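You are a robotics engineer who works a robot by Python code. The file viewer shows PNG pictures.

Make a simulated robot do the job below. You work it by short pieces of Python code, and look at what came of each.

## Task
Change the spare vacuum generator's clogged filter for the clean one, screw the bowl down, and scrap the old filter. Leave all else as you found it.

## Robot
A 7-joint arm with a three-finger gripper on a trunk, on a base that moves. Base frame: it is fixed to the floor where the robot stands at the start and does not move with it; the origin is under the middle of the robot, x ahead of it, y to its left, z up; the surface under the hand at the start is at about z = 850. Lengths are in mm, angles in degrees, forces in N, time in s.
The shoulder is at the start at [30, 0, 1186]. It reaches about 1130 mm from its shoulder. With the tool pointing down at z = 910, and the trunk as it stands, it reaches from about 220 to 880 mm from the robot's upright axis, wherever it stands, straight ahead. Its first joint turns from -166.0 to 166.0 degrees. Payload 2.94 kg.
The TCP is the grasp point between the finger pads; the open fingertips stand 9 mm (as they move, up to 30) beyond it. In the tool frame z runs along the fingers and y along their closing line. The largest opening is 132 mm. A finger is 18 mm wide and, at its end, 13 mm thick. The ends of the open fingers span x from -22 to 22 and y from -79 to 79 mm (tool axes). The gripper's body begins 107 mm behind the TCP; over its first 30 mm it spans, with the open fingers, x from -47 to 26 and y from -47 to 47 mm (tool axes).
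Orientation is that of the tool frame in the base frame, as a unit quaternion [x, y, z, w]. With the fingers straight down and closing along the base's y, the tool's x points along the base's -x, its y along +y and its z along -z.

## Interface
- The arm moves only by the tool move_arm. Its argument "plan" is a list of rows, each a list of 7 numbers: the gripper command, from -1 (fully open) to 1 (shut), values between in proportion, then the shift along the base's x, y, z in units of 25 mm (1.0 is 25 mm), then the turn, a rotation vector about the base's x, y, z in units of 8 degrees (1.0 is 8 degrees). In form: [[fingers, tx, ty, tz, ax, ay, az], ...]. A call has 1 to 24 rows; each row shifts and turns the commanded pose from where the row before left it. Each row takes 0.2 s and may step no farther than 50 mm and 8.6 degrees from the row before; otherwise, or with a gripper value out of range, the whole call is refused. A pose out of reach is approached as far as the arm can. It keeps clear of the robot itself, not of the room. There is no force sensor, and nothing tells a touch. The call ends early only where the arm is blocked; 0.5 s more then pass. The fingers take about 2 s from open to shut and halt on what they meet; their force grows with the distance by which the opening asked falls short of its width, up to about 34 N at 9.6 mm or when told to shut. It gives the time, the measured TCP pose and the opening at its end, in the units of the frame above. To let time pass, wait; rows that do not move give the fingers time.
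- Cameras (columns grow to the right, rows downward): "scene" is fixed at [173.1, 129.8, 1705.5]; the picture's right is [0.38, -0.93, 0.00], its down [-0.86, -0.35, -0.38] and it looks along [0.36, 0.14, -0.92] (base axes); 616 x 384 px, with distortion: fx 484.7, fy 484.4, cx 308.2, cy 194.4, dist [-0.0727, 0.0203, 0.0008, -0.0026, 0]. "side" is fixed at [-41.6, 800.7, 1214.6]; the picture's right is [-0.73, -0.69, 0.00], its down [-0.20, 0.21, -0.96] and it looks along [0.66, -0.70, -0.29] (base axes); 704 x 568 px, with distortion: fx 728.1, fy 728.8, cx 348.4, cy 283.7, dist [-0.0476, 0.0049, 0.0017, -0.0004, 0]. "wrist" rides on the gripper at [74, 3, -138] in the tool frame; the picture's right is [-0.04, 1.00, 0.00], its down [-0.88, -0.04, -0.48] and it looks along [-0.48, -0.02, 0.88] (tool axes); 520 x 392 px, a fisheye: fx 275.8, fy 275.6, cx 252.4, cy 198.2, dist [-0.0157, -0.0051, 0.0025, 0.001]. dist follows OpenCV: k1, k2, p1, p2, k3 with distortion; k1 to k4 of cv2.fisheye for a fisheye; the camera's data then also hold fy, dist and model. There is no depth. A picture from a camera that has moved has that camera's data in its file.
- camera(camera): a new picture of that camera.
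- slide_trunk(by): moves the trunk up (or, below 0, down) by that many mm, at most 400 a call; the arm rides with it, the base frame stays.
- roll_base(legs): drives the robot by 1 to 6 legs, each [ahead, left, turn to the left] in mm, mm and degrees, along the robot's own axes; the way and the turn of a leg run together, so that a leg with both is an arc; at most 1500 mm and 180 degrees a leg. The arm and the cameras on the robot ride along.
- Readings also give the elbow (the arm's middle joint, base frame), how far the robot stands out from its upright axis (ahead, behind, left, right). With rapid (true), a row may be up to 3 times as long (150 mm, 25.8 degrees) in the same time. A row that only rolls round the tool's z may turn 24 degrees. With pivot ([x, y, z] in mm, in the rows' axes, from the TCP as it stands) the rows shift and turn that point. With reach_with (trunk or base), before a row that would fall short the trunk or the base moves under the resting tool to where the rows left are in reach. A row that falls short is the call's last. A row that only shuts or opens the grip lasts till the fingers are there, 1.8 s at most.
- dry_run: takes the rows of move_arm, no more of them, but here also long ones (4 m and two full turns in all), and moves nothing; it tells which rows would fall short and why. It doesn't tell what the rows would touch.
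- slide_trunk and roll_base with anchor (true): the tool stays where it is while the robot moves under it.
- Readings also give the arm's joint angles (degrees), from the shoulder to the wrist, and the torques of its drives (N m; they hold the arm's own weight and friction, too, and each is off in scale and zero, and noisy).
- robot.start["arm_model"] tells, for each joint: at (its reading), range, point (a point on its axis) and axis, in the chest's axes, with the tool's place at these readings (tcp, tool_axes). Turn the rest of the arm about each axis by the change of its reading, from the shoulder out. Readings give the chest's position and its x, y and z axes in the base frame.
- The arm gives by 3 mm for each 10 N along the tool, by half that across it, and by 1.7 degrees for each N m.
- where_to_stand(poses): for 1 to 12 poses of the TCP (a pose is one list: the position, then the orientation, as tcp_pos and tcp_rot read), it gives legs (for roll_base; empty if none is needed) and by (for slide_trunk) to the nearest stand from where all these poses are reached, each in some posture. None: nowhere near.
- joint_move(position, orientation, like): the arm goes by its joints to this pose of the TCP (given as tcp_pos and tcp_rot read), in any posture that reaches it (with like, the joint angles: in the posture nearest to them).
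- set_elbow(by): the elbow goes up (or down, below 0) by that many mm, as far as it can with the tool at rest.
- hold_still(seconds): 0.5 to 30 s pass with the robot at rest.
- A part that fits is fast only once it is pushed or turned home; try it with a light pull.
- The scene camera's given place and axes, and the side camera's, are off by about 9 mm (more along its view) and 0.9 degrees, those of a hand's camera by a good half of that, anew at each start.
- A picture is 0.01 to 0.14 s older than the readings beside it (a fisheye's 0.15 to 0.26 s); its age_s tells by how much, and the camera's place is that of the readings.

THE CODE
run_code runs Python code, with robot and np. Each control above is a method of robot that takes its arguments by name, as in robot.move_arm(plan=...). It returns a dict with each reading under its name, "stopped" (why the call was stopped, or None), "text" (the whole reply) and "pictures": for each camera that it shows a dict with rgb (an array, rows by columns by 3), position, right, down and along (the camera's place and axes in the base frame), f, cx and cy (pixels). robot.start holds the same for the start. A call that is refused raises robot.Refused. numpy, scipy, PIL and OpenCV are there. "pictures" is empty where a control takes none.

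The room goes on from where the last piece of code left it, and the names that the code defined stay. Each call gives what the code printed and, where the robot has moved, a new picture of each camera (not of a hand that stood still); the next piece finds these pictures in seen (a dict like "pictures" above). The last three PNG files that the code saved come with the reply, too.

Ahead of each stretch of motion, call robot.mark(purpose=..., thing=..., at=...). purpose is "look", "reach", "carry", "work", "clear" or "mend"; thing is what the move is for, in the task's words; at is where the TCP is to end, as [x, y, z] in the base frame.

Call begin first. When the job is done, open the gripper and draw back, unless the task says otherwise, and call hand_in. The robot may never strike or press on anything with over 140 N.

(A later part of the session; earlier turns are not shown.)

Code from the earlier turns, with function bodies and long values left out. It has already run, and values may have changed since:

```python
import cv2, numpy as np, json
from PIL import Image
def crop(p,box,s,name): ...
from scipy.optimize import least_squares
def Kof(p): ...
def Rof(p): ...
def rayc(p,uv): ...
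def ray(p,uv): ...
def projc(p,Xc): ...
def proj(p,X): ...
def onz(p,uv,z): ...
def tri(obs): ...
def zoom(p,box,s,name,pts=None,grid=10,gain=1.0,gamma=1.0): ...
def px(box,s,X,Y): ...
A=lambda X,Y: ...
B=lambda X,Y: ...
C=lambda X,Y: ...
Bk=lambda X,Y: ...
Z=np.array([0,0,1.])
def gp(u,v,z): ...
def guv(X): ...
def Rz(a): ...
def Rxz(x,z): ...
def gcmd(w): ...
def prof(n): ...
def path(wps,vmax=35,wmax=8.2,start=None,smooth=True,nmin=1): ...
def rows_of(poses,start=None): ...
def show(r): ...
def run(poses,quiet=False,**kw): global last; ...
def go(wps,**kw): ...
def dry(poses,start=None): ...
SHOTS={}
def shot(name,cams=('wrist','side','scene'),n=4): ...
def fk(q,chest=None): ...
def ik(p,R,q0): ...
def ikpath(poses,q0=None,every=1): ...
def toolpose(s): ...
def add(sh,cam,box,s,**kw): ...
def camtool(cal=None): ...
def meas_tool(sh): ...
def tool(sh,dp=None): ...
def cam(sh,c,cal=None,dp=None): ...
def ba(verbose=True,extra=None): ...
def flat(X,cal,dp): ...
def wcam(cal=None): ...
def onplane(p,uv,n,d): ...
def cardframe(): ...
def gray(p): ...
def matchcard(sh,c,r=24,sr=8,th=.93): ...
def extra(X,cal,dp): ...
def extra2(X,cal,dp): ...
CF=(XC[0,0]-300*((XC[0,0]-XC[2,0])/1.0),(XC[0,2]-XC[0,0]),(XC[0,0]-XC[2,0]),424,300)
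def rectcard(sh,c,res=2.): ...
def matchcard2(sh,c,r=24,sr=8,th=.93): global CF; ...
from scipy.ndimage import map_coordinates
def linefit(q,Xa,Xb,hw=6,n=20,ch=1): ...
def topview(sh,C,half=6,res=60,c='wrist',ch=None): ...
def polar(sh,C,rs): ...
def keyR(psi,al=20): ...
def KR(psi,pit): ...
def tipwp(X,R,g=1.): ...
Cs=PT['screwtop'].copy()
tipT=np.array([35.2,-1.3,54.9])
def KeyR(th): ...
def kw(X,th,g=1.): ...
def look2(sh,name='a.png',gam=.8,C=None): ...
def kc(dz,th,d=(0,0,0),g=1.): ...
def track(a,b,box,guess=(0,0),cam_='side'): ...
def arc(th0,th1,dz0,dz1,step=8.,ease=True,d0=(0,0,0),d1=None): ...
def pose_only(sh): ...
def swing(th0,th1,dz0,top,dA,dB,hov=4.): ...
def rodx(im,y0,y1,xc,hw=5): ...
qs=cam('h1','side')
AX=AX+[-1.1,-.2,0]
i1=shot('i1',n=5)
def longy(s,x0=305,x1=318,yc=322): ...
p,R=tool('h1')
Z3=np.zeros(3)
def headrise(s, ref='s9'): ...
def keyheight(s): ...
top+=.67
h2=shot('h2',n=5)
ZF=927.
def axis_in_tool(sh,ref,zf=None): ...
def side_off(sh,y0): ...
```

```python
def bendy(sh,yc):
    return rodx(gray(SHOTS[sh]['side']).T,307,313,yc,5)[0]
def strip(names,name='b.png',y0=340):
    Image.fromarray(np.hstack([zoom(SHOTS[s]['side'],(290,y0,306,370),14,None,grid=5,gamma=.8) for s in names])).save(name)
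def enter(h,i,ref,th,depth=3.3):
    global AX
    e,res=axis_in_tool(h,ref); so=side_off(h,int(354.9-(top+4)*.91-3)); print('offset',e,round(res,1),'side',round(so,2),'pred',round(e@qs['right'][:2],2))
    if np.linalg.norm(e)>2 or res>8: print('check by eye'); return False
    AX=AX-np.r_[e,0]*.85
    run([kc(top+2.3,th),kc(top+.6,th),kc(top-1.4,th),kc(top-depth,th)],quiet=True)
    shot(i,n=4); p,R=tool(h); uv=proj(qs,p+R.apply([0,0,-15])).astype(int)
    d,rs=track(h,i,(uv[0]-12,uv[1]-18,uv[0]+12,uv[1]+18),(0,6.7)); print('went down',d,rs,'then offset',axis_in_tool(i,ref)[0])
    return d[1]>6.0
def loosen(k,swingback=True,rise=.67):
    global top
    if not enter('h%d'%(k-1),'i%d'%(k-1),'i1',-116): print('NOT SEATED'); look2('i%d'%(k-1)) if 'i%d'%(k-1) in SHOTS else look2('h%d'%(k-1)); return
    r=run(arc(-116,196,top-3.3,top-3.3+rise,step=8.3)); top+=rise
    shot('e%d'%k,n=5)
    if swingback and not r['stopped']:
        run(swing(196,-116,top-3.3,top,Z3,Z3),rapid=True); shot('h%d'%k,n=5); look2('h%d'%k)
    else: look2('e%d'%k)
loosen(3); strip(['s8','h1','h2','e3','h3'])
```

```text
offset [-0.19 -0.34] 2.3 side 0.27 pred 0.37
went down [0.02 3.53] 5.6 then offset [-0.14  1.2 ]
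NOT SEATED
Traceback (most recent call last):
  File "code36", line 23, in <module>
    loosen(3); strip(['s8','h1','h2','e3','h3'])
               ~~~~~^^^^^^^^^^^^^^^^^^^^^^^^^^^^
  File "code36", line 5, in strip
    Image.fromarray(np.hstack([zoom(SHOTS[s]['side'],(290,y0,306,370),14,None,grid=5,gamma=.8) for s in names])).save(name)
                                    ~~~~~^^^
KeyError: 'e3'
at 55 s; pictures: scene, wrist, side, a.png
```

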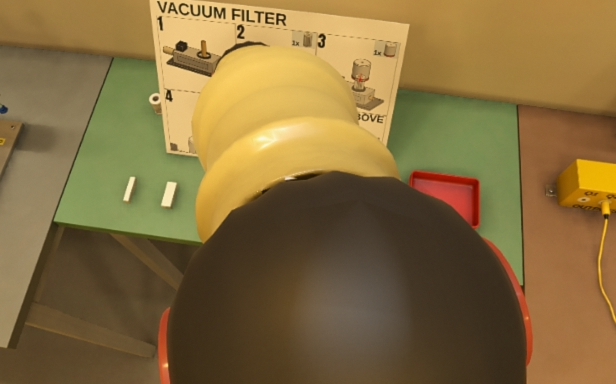

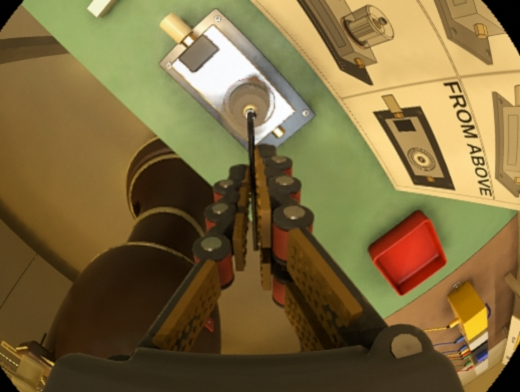

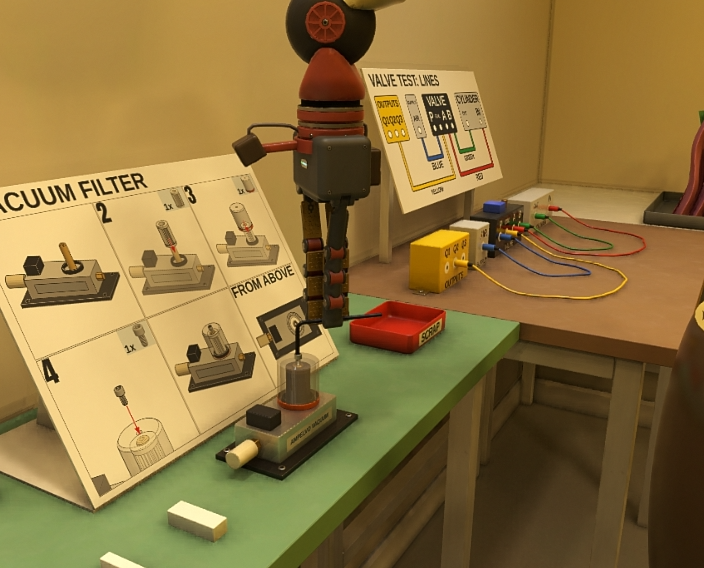

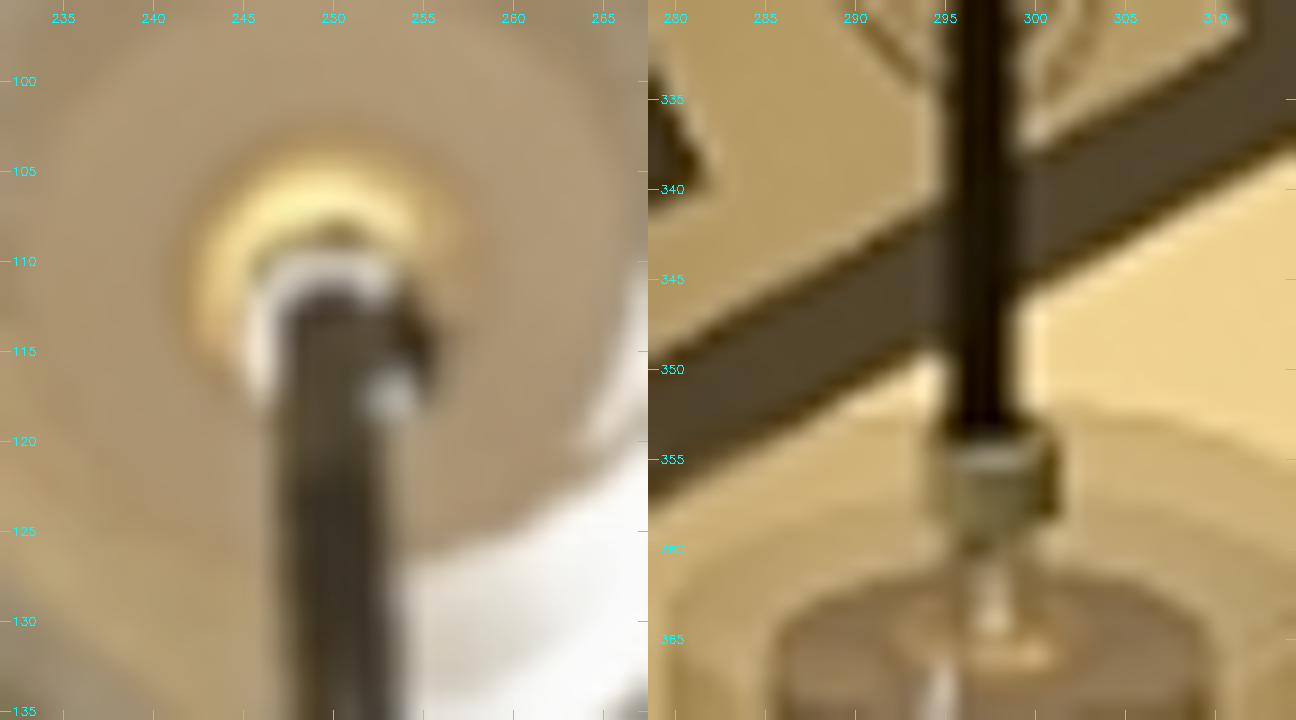

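```python
robot.mark(purpose='mend',thing='hex key into the bowl screw',at=kc(top-3.3,-116)[0].tolist())
run([kc(top-1,-116,(.1,-.3,0)),kc(top+1.3,-116,(.1,-.6,0))]); AX=AX+[.1,-.6,0]
h=shot('h2b',n=5); look2('h2b'); print(axis_in_tool('h2b','i1'),side_off('h2b',348))
for s in ('h1','i1','h2','i2','h2b'): print(s,SHOTS[s]['last']['joint angles'],SHOTS[s]['cmd']['p'],rodx(gray(SHOTS[s]['wrist']),119,122,249.5,6))
```

```text
t 56.1 pos [457.2, 293.6, 994.7] err [-0.67  0.62  0.41] rot err [-0.2  -0.09 -0.1 ] w 3.9 stopped None
  q [-35.6, 2.6, 42.6, 91.3, -3.3, 43.3, 154.1] tau [-0.09, -20.32, -19.57, -11.0, -0.26, 0.04, -0.05] chest [3.2, 4.0, 1184.5]
(array([0.09, 0.47]), np.float64(2.0227000566220195)) 0.15984875177142896
h1 [-35.6, 2.1, 43.5, 90.1, -3.3, 44.2, 153.7] [458.7  293.49 996.32] [249.88   6.07]
i1 [-35.7, 2.4, 43.9, 90.4, -3.5, 43.2, 153.9] [457.6  293.29 989.02] [249.9   6. ]
h2 [-35.7, 3.9, 40.0, 92.9, -3.4, 43.1, 153.9] [457.6  293.29 996.99] [249.77   5.98]
i2 [-35.5, 2.7, 42.7, 91.2, -3.0, 43.0, 153.8] [457.77 293.58 989.69] [249.85   5.96]
h2b [-35.6, 2.6, 42.6, 91.3, -3.3, 43.3, 154.1] [457.87 292.98 994.29] [249.65   5.91]
at 56 s; pictures: scene, wrist, side, a.png
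```

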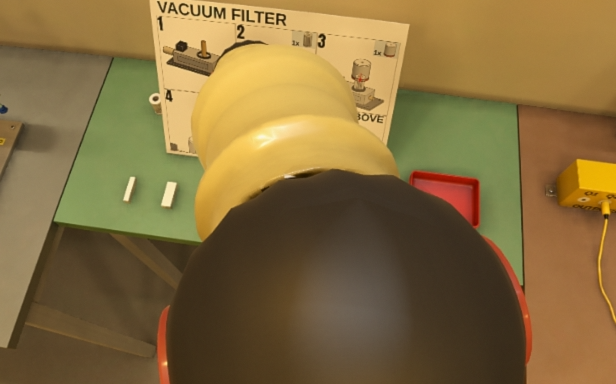

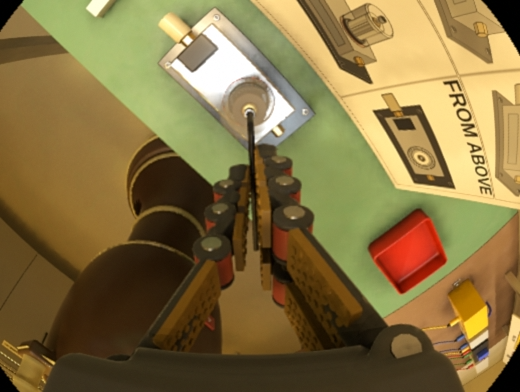

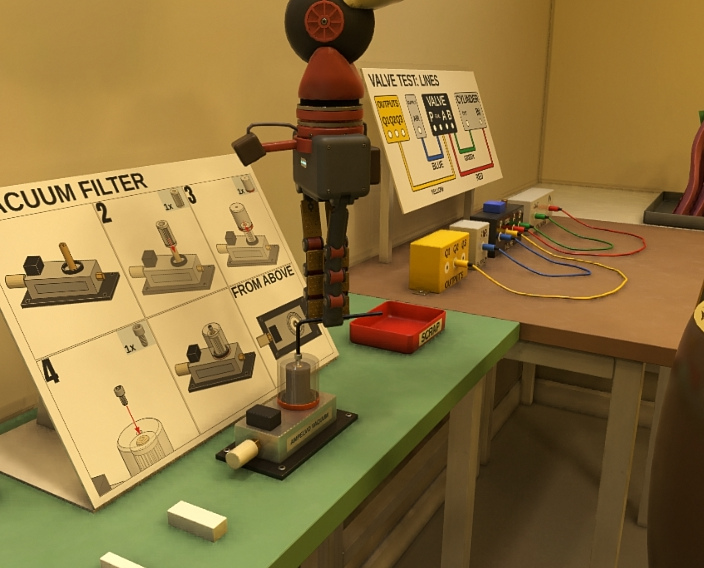

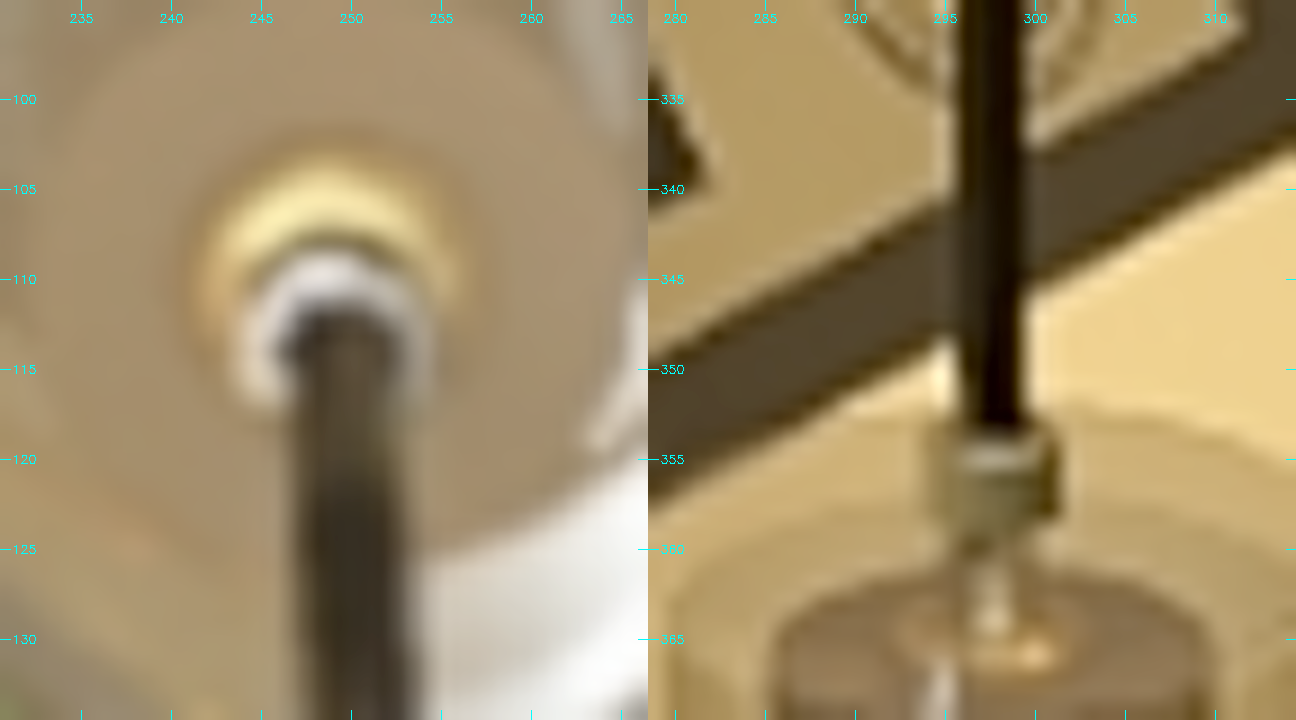

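```python
AX=AX+[0,-.15,0]
run([kc(top+.2,-116),kc(top-1,-115),kc(top-2,-112),kc(top-2.8,-109),kc(top-3.0,-106)])
shot('i2b',n=5); look2('i2b')
print(track('h2b','i2b',(310,150,360,185),(0,4.3)),axis_in_tool('i2b','i1'))
Image.fromarray(np.hstack([zoom(SHOTS[s]['side'],(288,305,318,366),14,None,gamma=.7,grid=5) for s in ('s9','i1','i2','i2b')])).save('b.png')
```

```text
t 57.4 pos [463.0, 291.8, 992.2] err [-0.41  1.19  2.21] rot err [-0.   -0.02  0.14] w 3.9 stopped None
  q [-34.9, 3.1, 42.6, 91.1, -3.0, 42.4, 142.9] tau [0.68, -18.64, -18.25, -10.96, -0.24, 0.05, 0.1] chest [3.0, 3.8, 1184.6]
(array([0.27, 4.51]), np.float64(3.2)) (array([-0.  , -0.03]), np.float64(3.976265078128214))
at 57 s; pictures: scene, wrist, side, a.png, b.png
```

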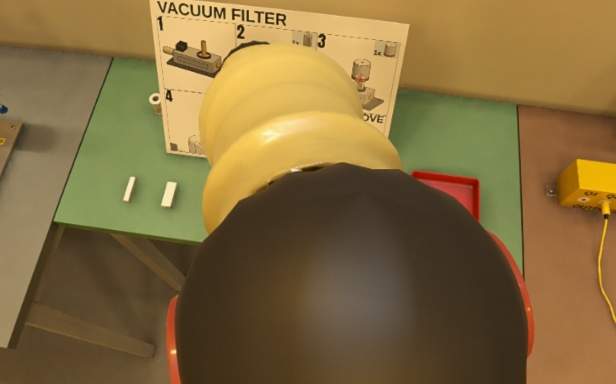

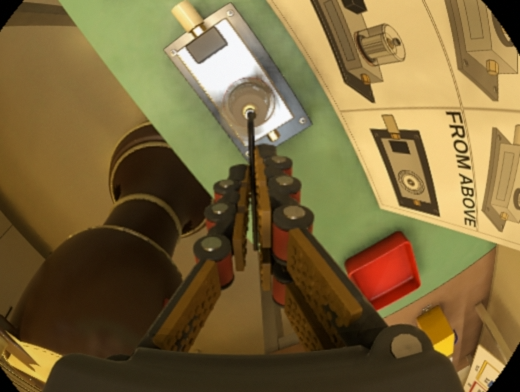

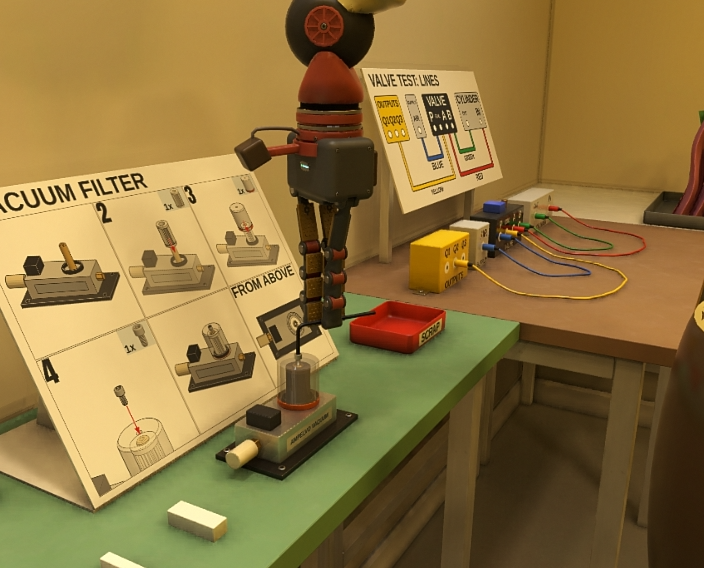

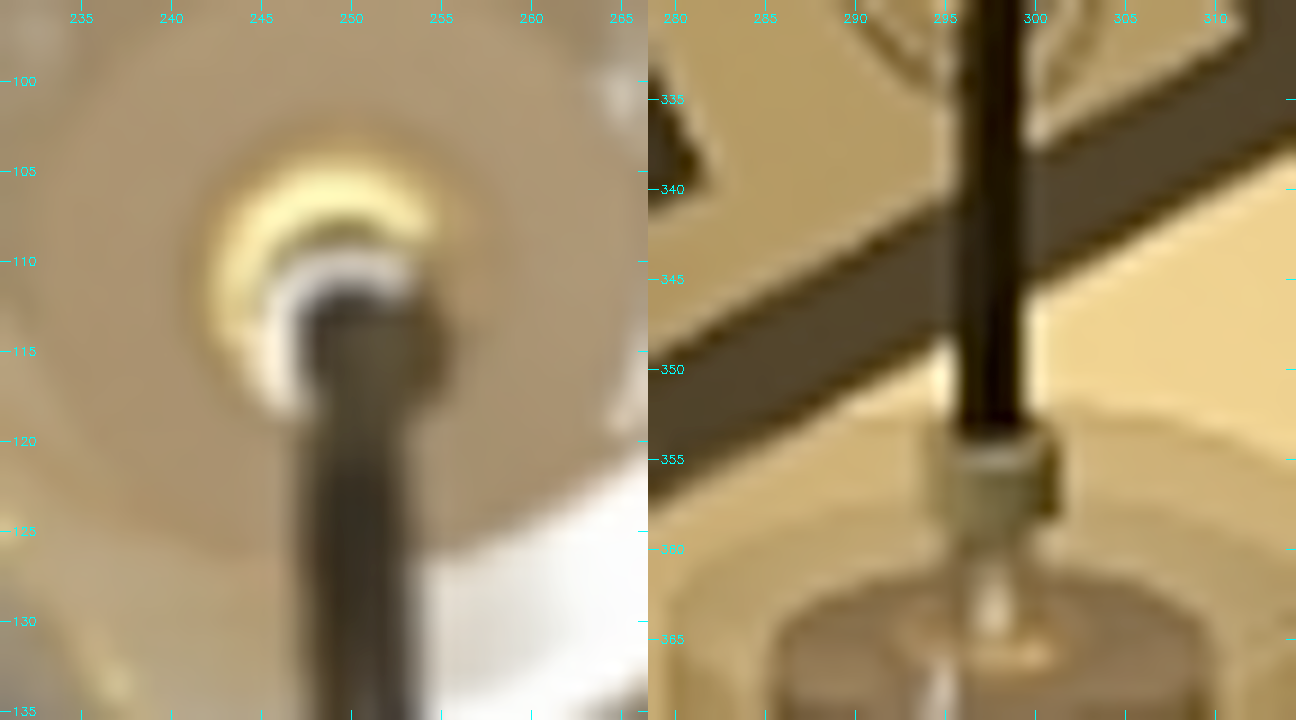

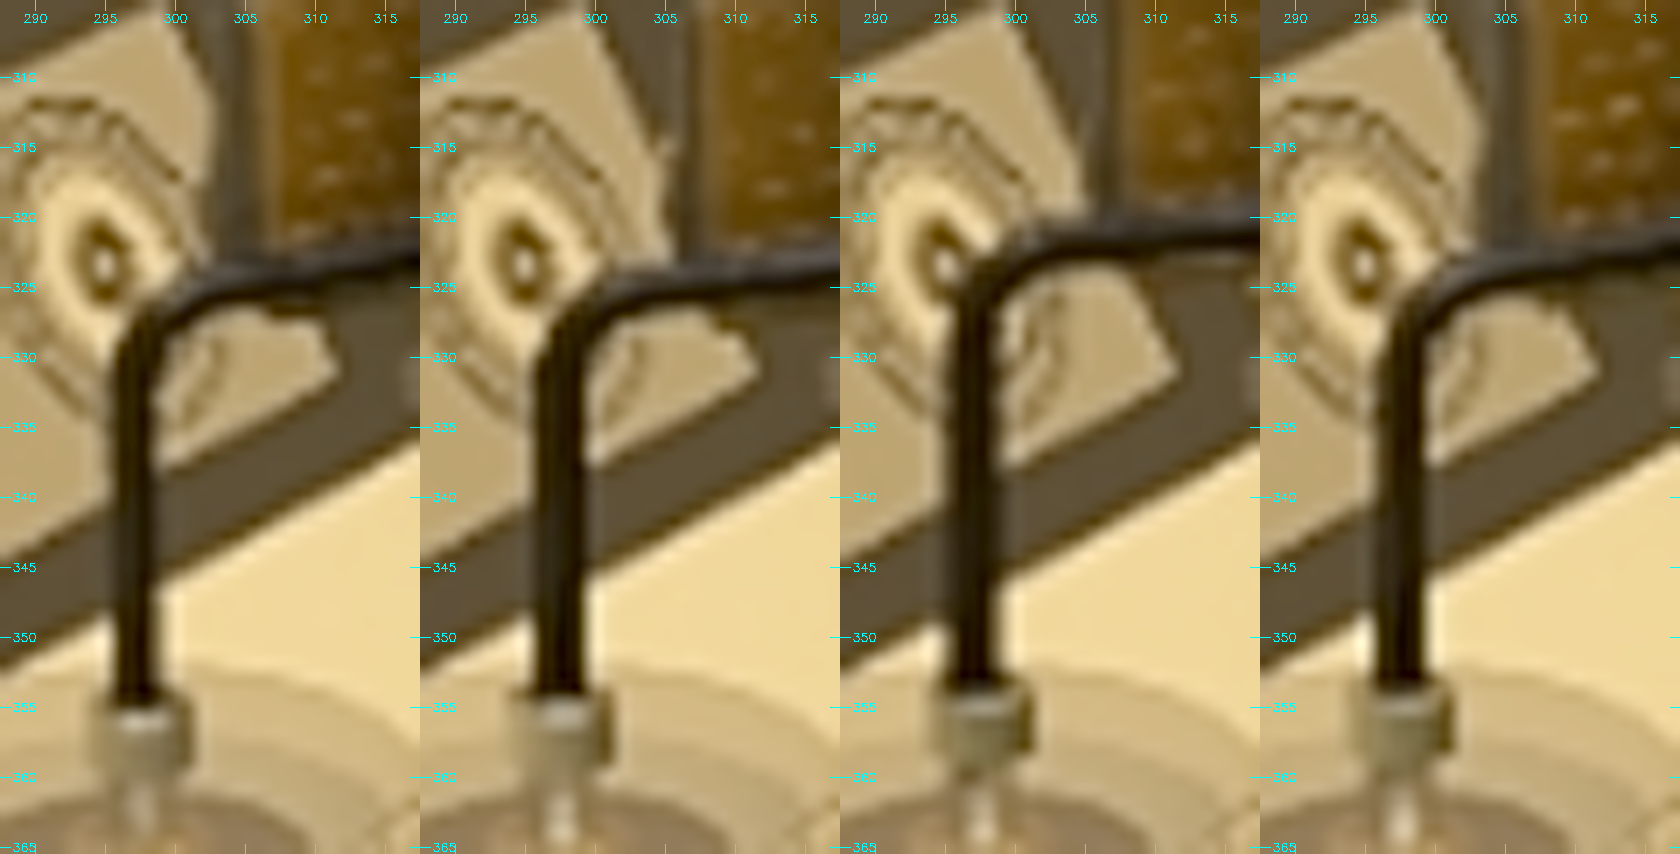

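```python
def bendlow(sh,col=(303,306),y0=314,y1=331):
    g=gray(SHOTS[sh]['side'])[y0:y1,col[0]:col[1]].mean(1); k=g.argmin(); t=(g[k]+g[k+2:k+5].max())/2
    j=k
    while g[j+1]<t: j+=1
    return y0+j+(t-g[j])/(g[j+1]-g[j])
print([(s,round(bendlow(s),2)) for s in ('s9','i1','i2','i2b')])
robot.mark(purpose='work',thing='bowl screw (loosen with hex key)',at=kc(top-3,196)[0].tolist())
def swing(th0,th1,dz0,top,hov=2.6):
    sg=np.sign(th1-th0)
    up=[kc(dz0+1.2,th0+sg*3),kc(top+1.5,th0+sg*5),kc(top+5,th0+sg*9),kc(top+6,th0+sg*20)]
    a=arc(th0+sg*20,th1,top+6,top+6,step=18)
    a[-3]=(a[-3][0]-.2*(6-hov)*Z,a[-3][1],1.);a[-2]=(a[-2][0]-.6*(6-hov)*Z,a[-2][1],1.); a[-1]=(a[-1][0]-(6-hov)*Z,a[-1][1],1.)
    o=up+a
    return o+[o[-1]]*max(0,min(1,24-len(o)))
def finish(k,th0=-106,rise=.67):
    global top
    r=run(arc(th0,196,top-3.0,top-3.0+rise,step=8.3)); top+=rise
    shot('e%d'%k,n=5)
def back(k):
    run(swing(196,-117,top-3.0,top),rapid=True); shot('h%d'%k,n=5); look2('h%d'%k)
    print(axis_in_tool('h%d'%k,'i2b'),axis_in_tool('h%d'%k,'i1'),side_off('h%d'%k,int(354.9-(top+2.6)*.91-3)))
finish(3); back(3); strip(['s8','h1','h2','e3','h3'])
```

```text
[('s9', np.float64(326.73)), ('i1', np.float64(327.14)), ('i2', np.float64(323.82)), ('i2b', np.float64(326.04))]
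t 65.8 pos [439.7, 315.1, 993.2] err [-0.54  0.68  2.54] rot err [ 0.22  0.12 -0.03] w 3.9 stopped None
  q [-38.0, 3.4, 42.9, 90.0, -1.6, 44.9, -156.8] tau [0.76, -18.88, -17.04, -10.14, -0.39, 0.27, -0.09] chest [3.5, 4.5, 1186.3]
t 71.0 pos [457.6, 292.7, 996.9] err [ 0.26 -0.4   0.64] rot err [-0.37  0.19 -0.19] w 3.9 stopped None
  q [-35.6, 2.5, 42.8, 90.9, -3.2, 44.0, 155.1] tau [0.19, -20.37, -19.22, -11.67, -0.07, -0.16, -0.1] chest [3.8, 4.4, 1186.3]
(array([-0.55, -0.94]), np.float64(5.271053376251527)) (array([-0.7 , -0.93]), np.float64(2.7801396179183824)) 1.3401159712470765
at 71 s; pictures: scene, wrist, side, a.png, b.png
```

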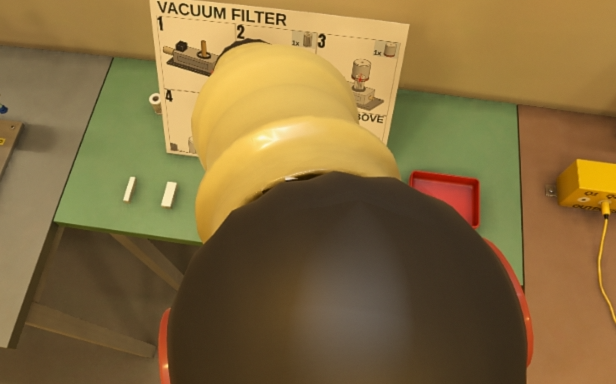

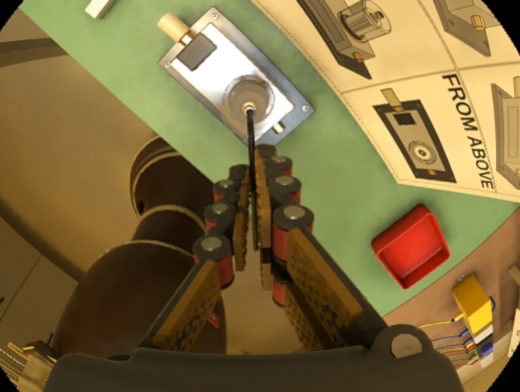

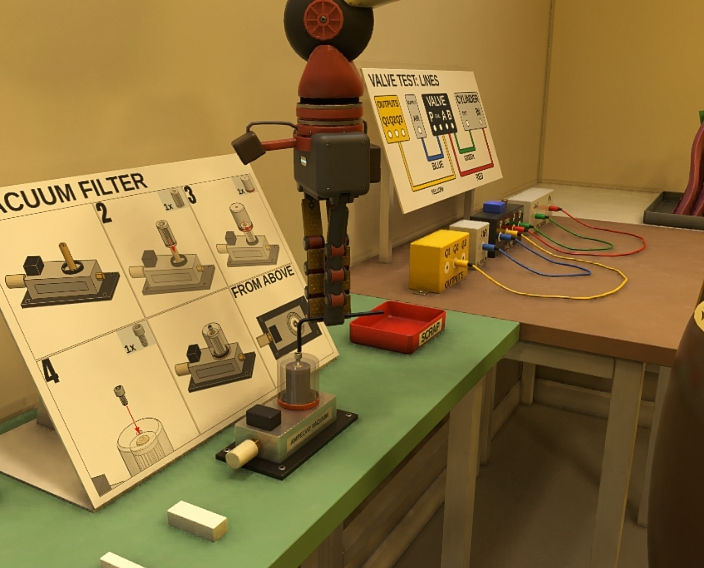

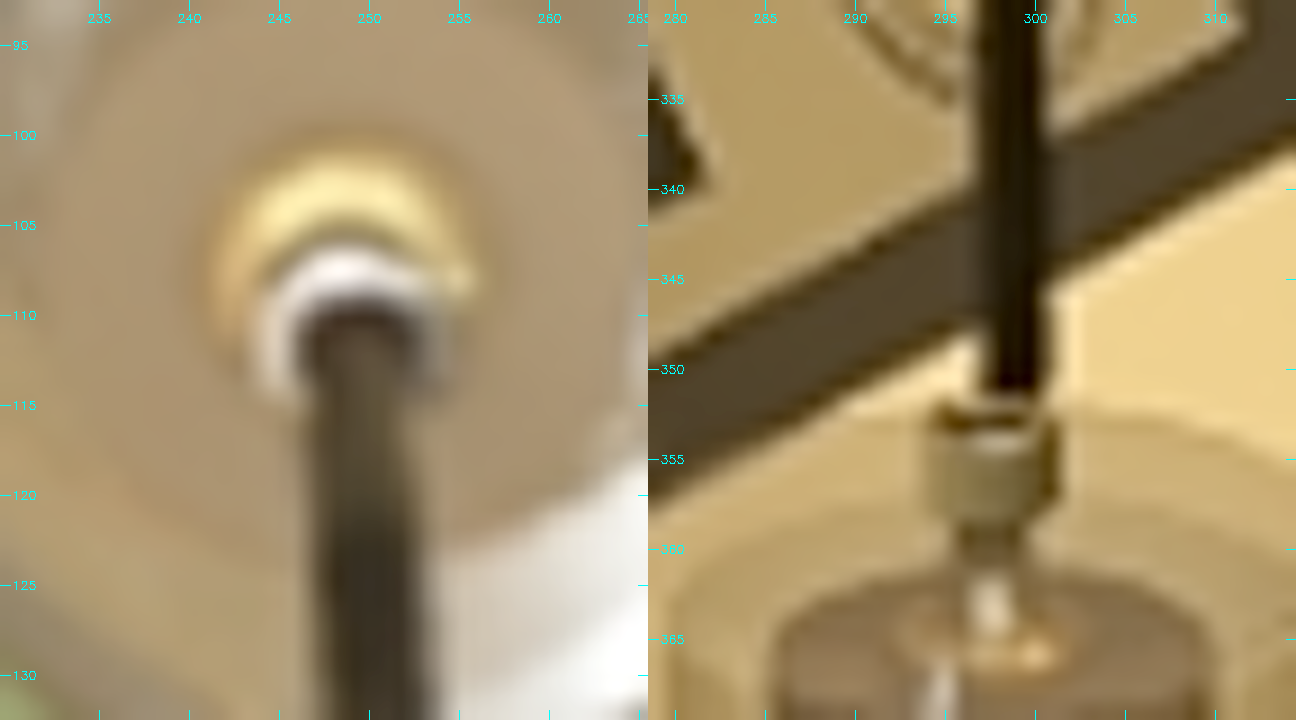

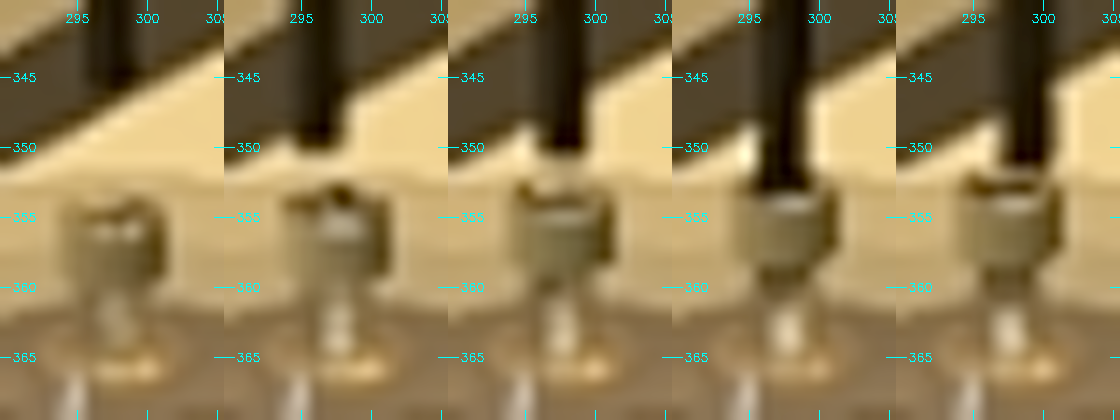

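```python
def meas(h,ref):
    e,res=axis_in_tool(h,ref); print('  ',h,'offset',e,round(res,1)); return e,res
def enter(k,ref='i1',th=-117,sg=1,pre='h',chk=None):
    global AX
    h='%s%d'%(pre,k); e,res=meas(h,ref)
    if np.linalg.norm(e)>2.2 or res>9: return False
    if np.linalg.norm(e)>.45:
        AX=AX-np.r_[e,0]*.8
        run([kc(top+1.9,th),kc(top+1.5,th+sg*1)],quiet=True); shot(h+'b',n=4); e,res=meas(h+'b',ref)
    AX=AX-np.r_[e,0]*.6
    run([kc(top+.5,th+sg*1),kc(top-.8,th+sg*2),kc(top-2,th+sg*5),kc(top-2.8,th+sg*8),kc(top-3.0,th+sg*11)],quiet=True)
    i='%si%d'%(pre,k); shot(i,n=4)
    if chk: return chk(i)
    b=bendlow(i); dep=3+(b-(327.1-.91*top))/.91; print('   depth in socket about',round(dep,2),'AX',AX)
    return dep>2.0
if enter(3):
    finish(4); back(4); strip(['s8','h2','h3','e4','h4'])
else: look2([s for s in SHOTS][-1])
```

```text
h3 offset [-0.7  -0.93] 2.8
   h3b offset [0.6  0.13] 2.5
   depth in socket about 2.71 AX [473.5  324.08 936.27]
t 82.0 pos [440.4, 315.5, 992.5] err [-0.04  0.42  1.17] rot err [-0.03  0.2  -0.15] w 3.9 stopped None
  q [-38.2, 3.3, 43.5, 89.3, -1.8, 45.4, -156.5] tau [1.4, -18.55, -17.52, -11.95, -0.38, -0.38, -0.14] chest [1.8, 2.9, 1185.4]
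t 87.0 pos [458.6, 293.9, 997.4] err [1.07 0.14 0.47] rot err [ 0.01  0.01 -0.6 ] w 3.9 stopped None
  q [-35.6, 3.3, 41.5, 91.7, -3.0, 43.4, 155.2] tau [1.37, -19.79, -18.77, -12.84, -0.14, -0.21, -0.1] chest [2.9, 3.9, 1186.1]
(array([1.46, 0.15]), np.float64(5.453680157639407)) (array([1.26, 0.3 ]), np.float64(2.9033860251309034)) -1.638447343531654
at 87 s; pictures: scene, wrist, side, a.png, b.png
```

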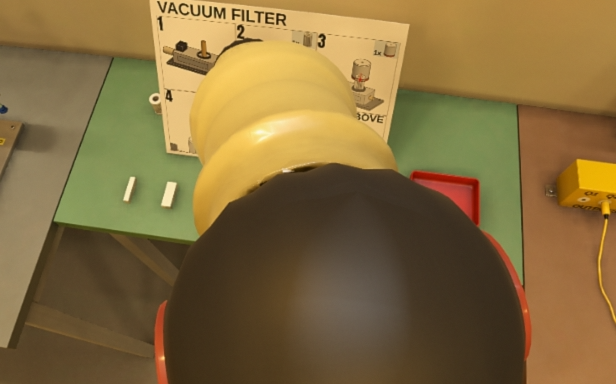

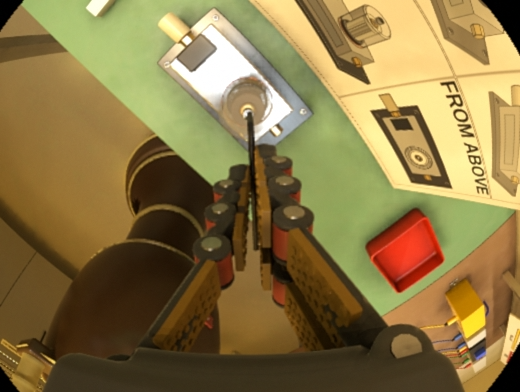

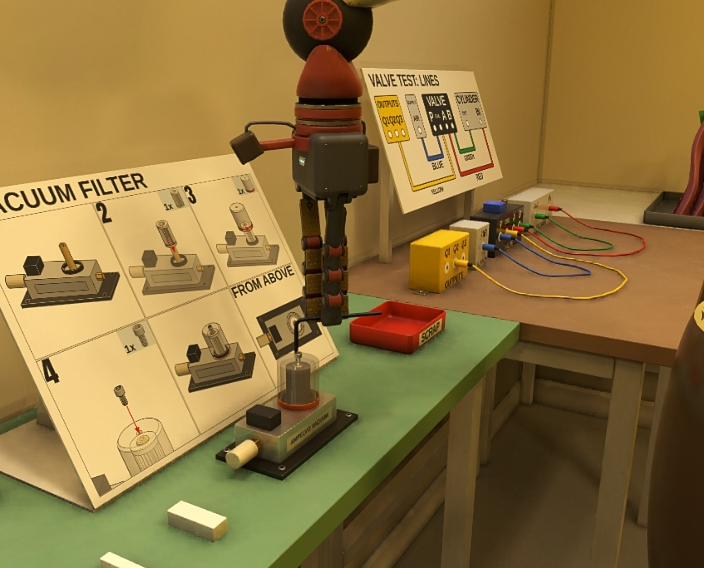

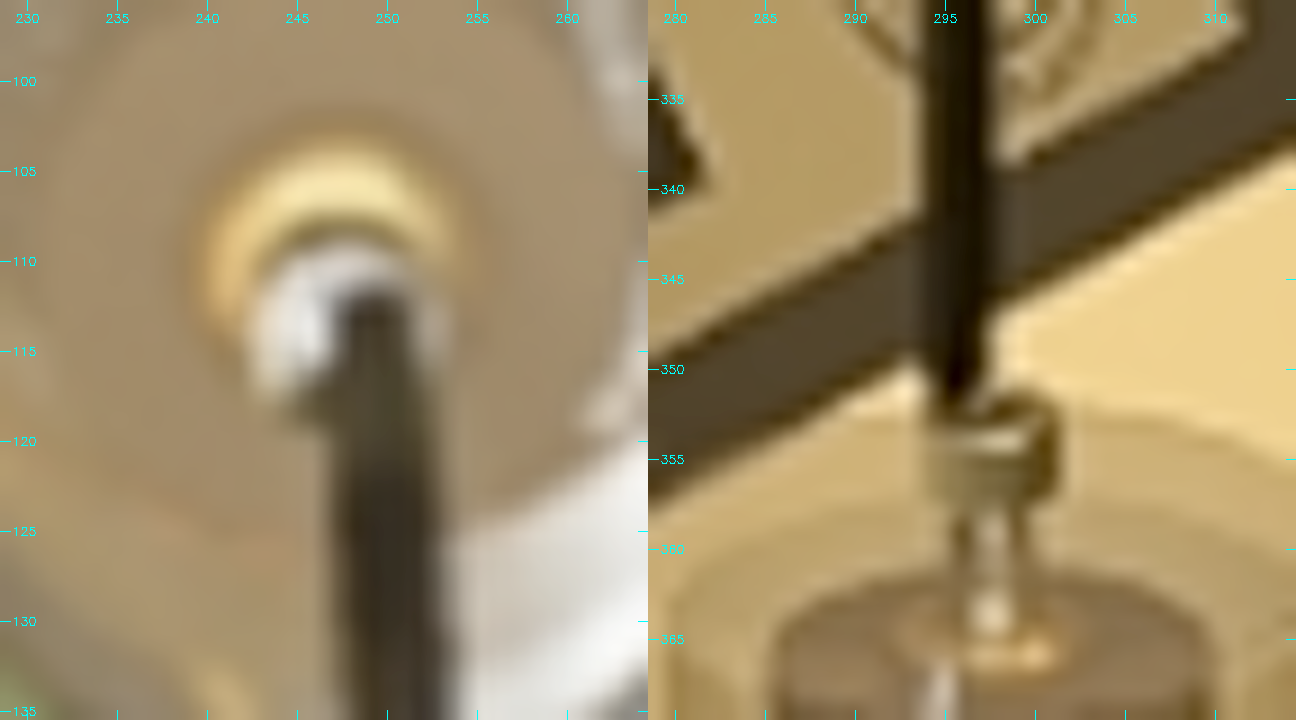

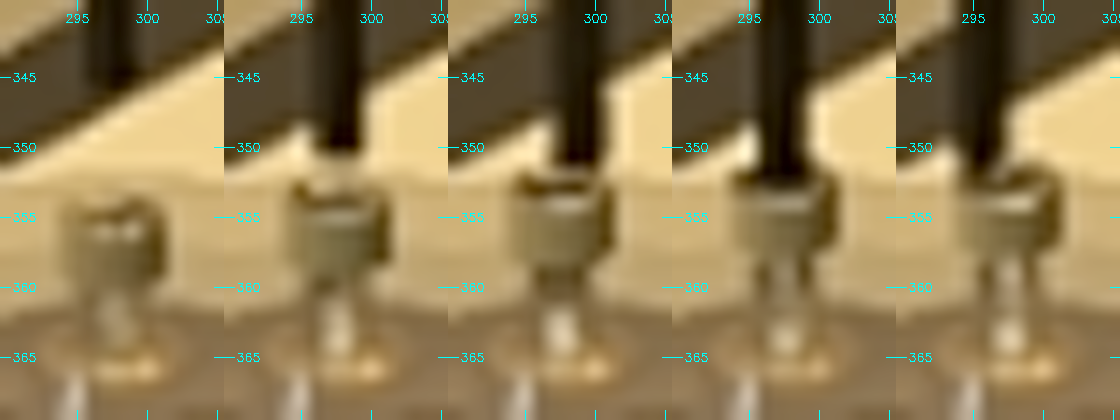

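```python
def cardview(sh,a0,a1,b0,b1,res=10,c='wrist'):
    o,ex,ey,L,H=CF; q=cam(sh,c)
    a,b=np.meshgrid(np.arange(a0,a1,1/res),np.arange(b1,b0,-1/res)); X=o+a[...,None]*ex+b[...,None]*ey
    uv=proj(q,X.reshape(-1,3)).reshape(*a.shape,2).astype(np.float32)
    return np.clip(cv2.remap(q['f32'].astype(np.float32),uv[...,0],uv[...,1],cv2.INTER_CUBIC),0,255).astype(np.uint8)
Image.fromarray(np.hstack([cardview('s2',30,150,0,140,6),cardview('s0',30,150,0,140,6,'side')])).save('a.png')
Image.fromarray(cardview('s0',0,424,0,300,3.6,'side')).save('b.png')
```

```text
at 87 s; pictures: a.png, b.png
```

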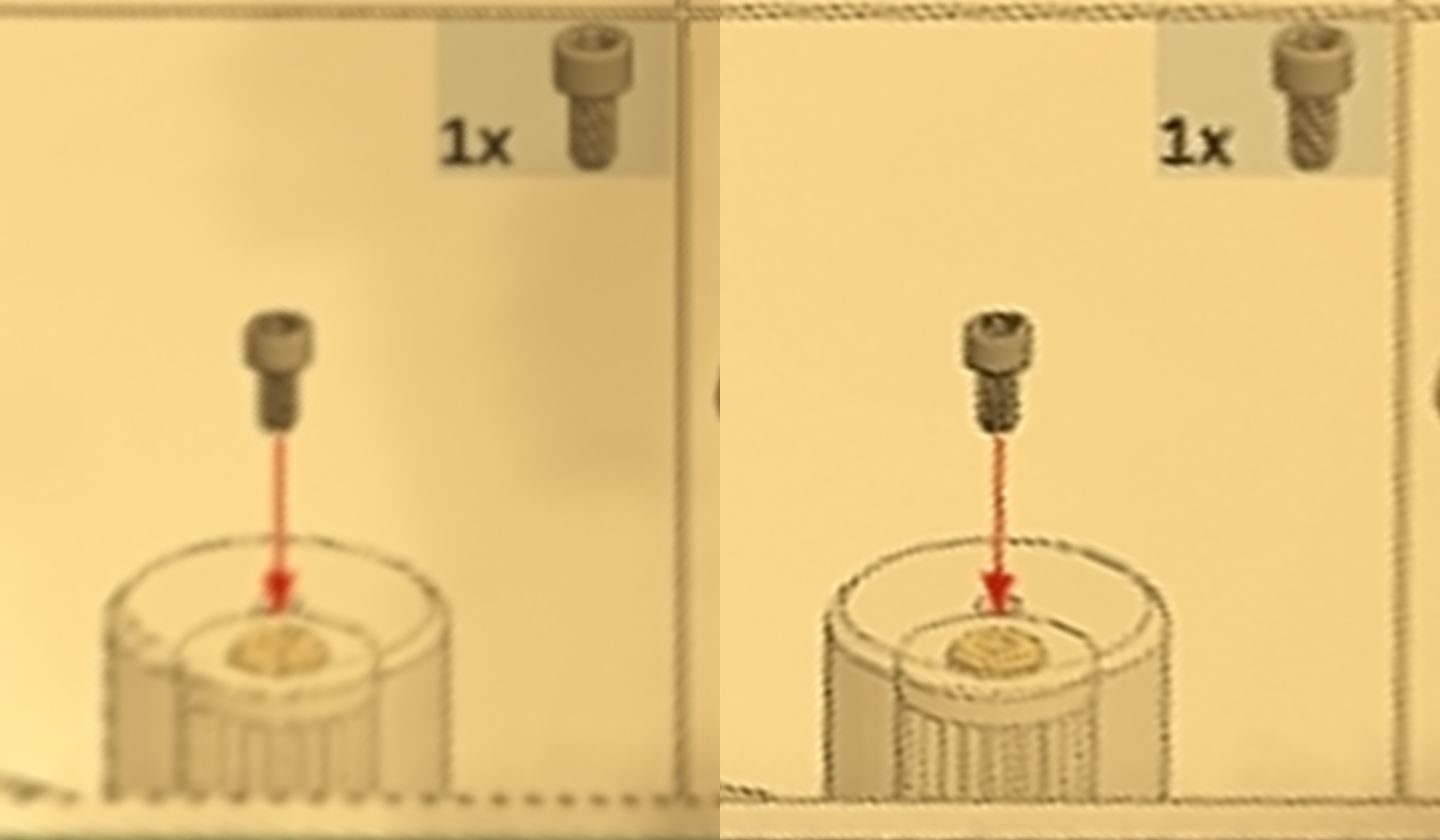

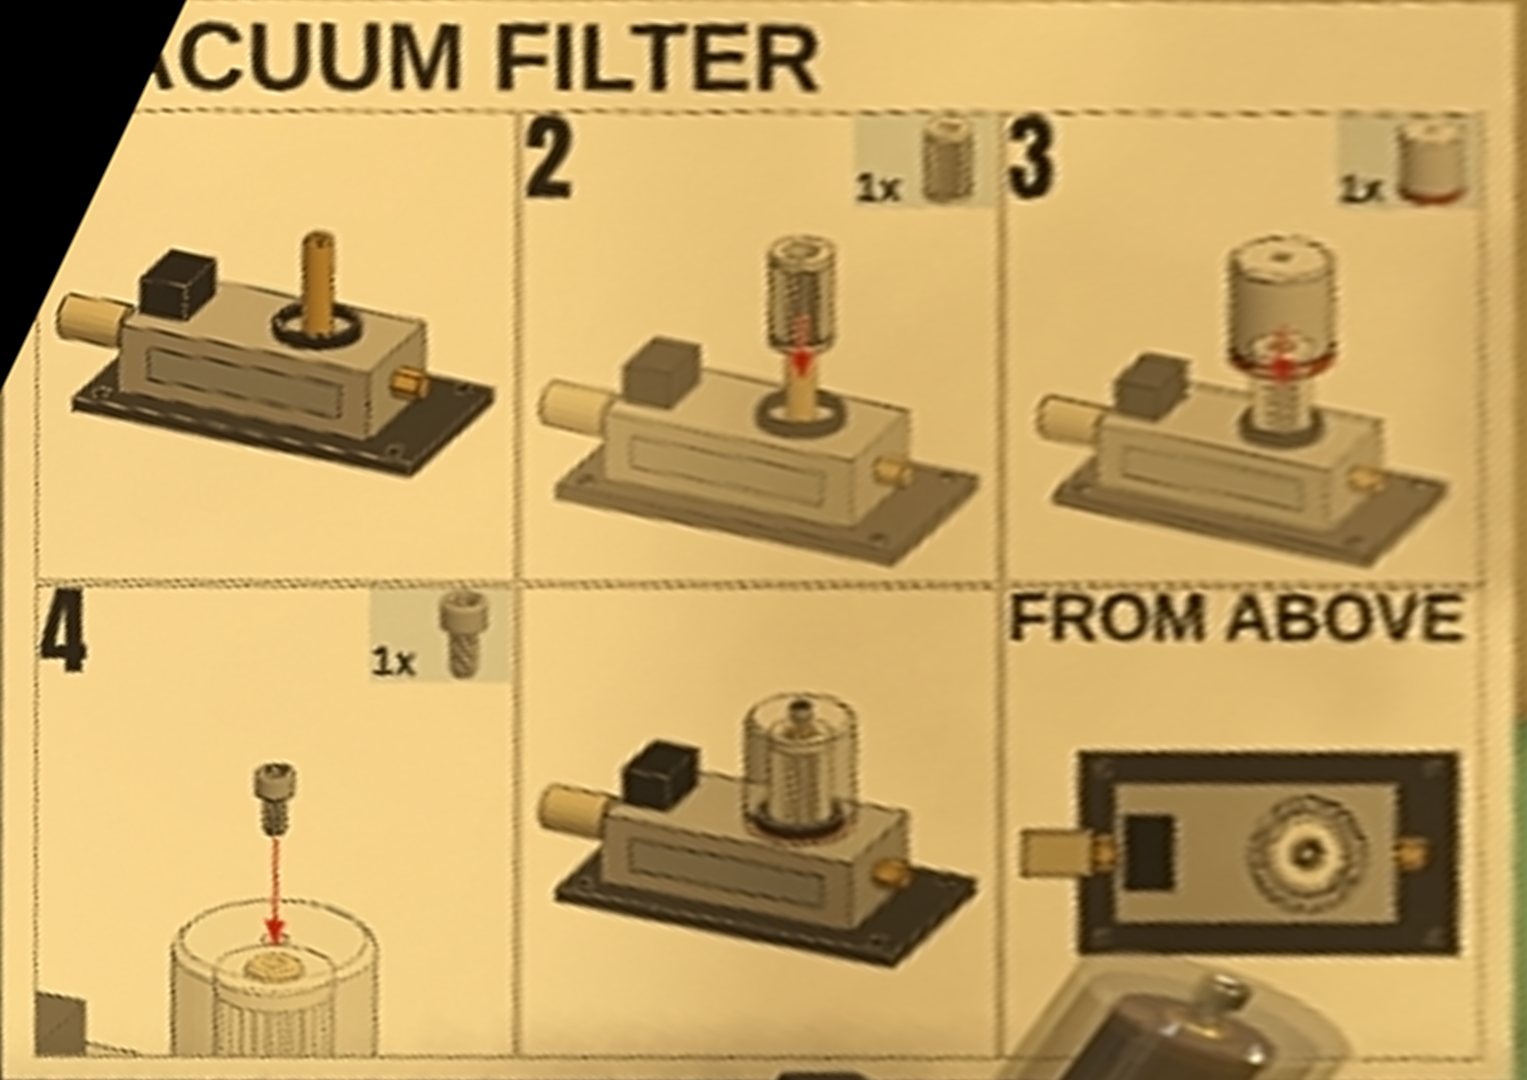

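```python
def headbottom(sh,col=(300,302)):
    g=gray(SHOTS[sh]['side'])[348:361,col[0]:col[1]].mean(1); return np.round(g).astype(int).tolist()
top=2.5
if enter(4):
    finish(5); back(5); strip(['s8','h3','e4','h4','e5','h5'])
    for s in ('s8','s13','e2','e3','e4','e5','h5'): print(s,headbottom(s))
else: look2([s for s in SHOTS][-1])
```

```text
h4 offset [1.26 0.3 ] 2.9
   h4b offset [0.02 0.35] 2.6
   depth in socket about 2.83 AX [472.48 323.63 936.27]
t 98.0 pos [439.4, 314.9, 992.4] err [-0.02  0.27  0.46] rot err [ 0.12 -0.01 -0.14] w 3.9 stopped None
  q [-38.2, 3.2, 43.6, 89.4, -1.8, 45.2, -156.3] tau [1.04, -18.41, -18.13, -11.77, -0.47, -0.52, -0.01] chest [3.5, 3.4, 1184.8]
t 103.0 pos [457.8, 294.1, 995.5] err [ 1.28  0.79 -2.04] rot err [ 0.08  0.32 -0.6 ] w 3.9 stopped None
  q [-35.5, 3.2, 41.7, 91.7, -2.9, 43.3, 155.2] tau [0.3, -19.9, -18.86, -10.77, -0.15, -0.04, -0.11] chest [4.2, 2.6, 1186.3]
(array([ 0.42, -0.18]), np.float64(4.436335768377001)) (array([ 0.28, -0.19]), np.float64(2.357206151412779)) -0.6899403158337276
s8 [205, 203, 203, 206, 176, 165, 125, 95, 80, 60, 61, 65, 108]
s13 [209, 207, 207, 210, 182, 158, 81, 73, 65, 60, 58, 77, 136]
e2 [209, 208, 208, 211, 178, 107, 100, 76, 57, 56, 60, 125, 138]
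e3 [209, 208, 209, 211, 147, 103, 77, 62, 63, 61, 98, 142, 139]
e4 [209, 208, 211, 174, 98, 78, 63, 59, 58, 80, 140, 139, 138]
e5 [208, 208, 208, 158, 105, 83, 78, 79, 86, 134, 152, 146, 142]
h5 [208, 209, 208, 131, 102, 121, 57, 54, 59, 98, 118, 124, 129]
at 103 s; pictures: scene, wrist, side, a.png, b.png
```

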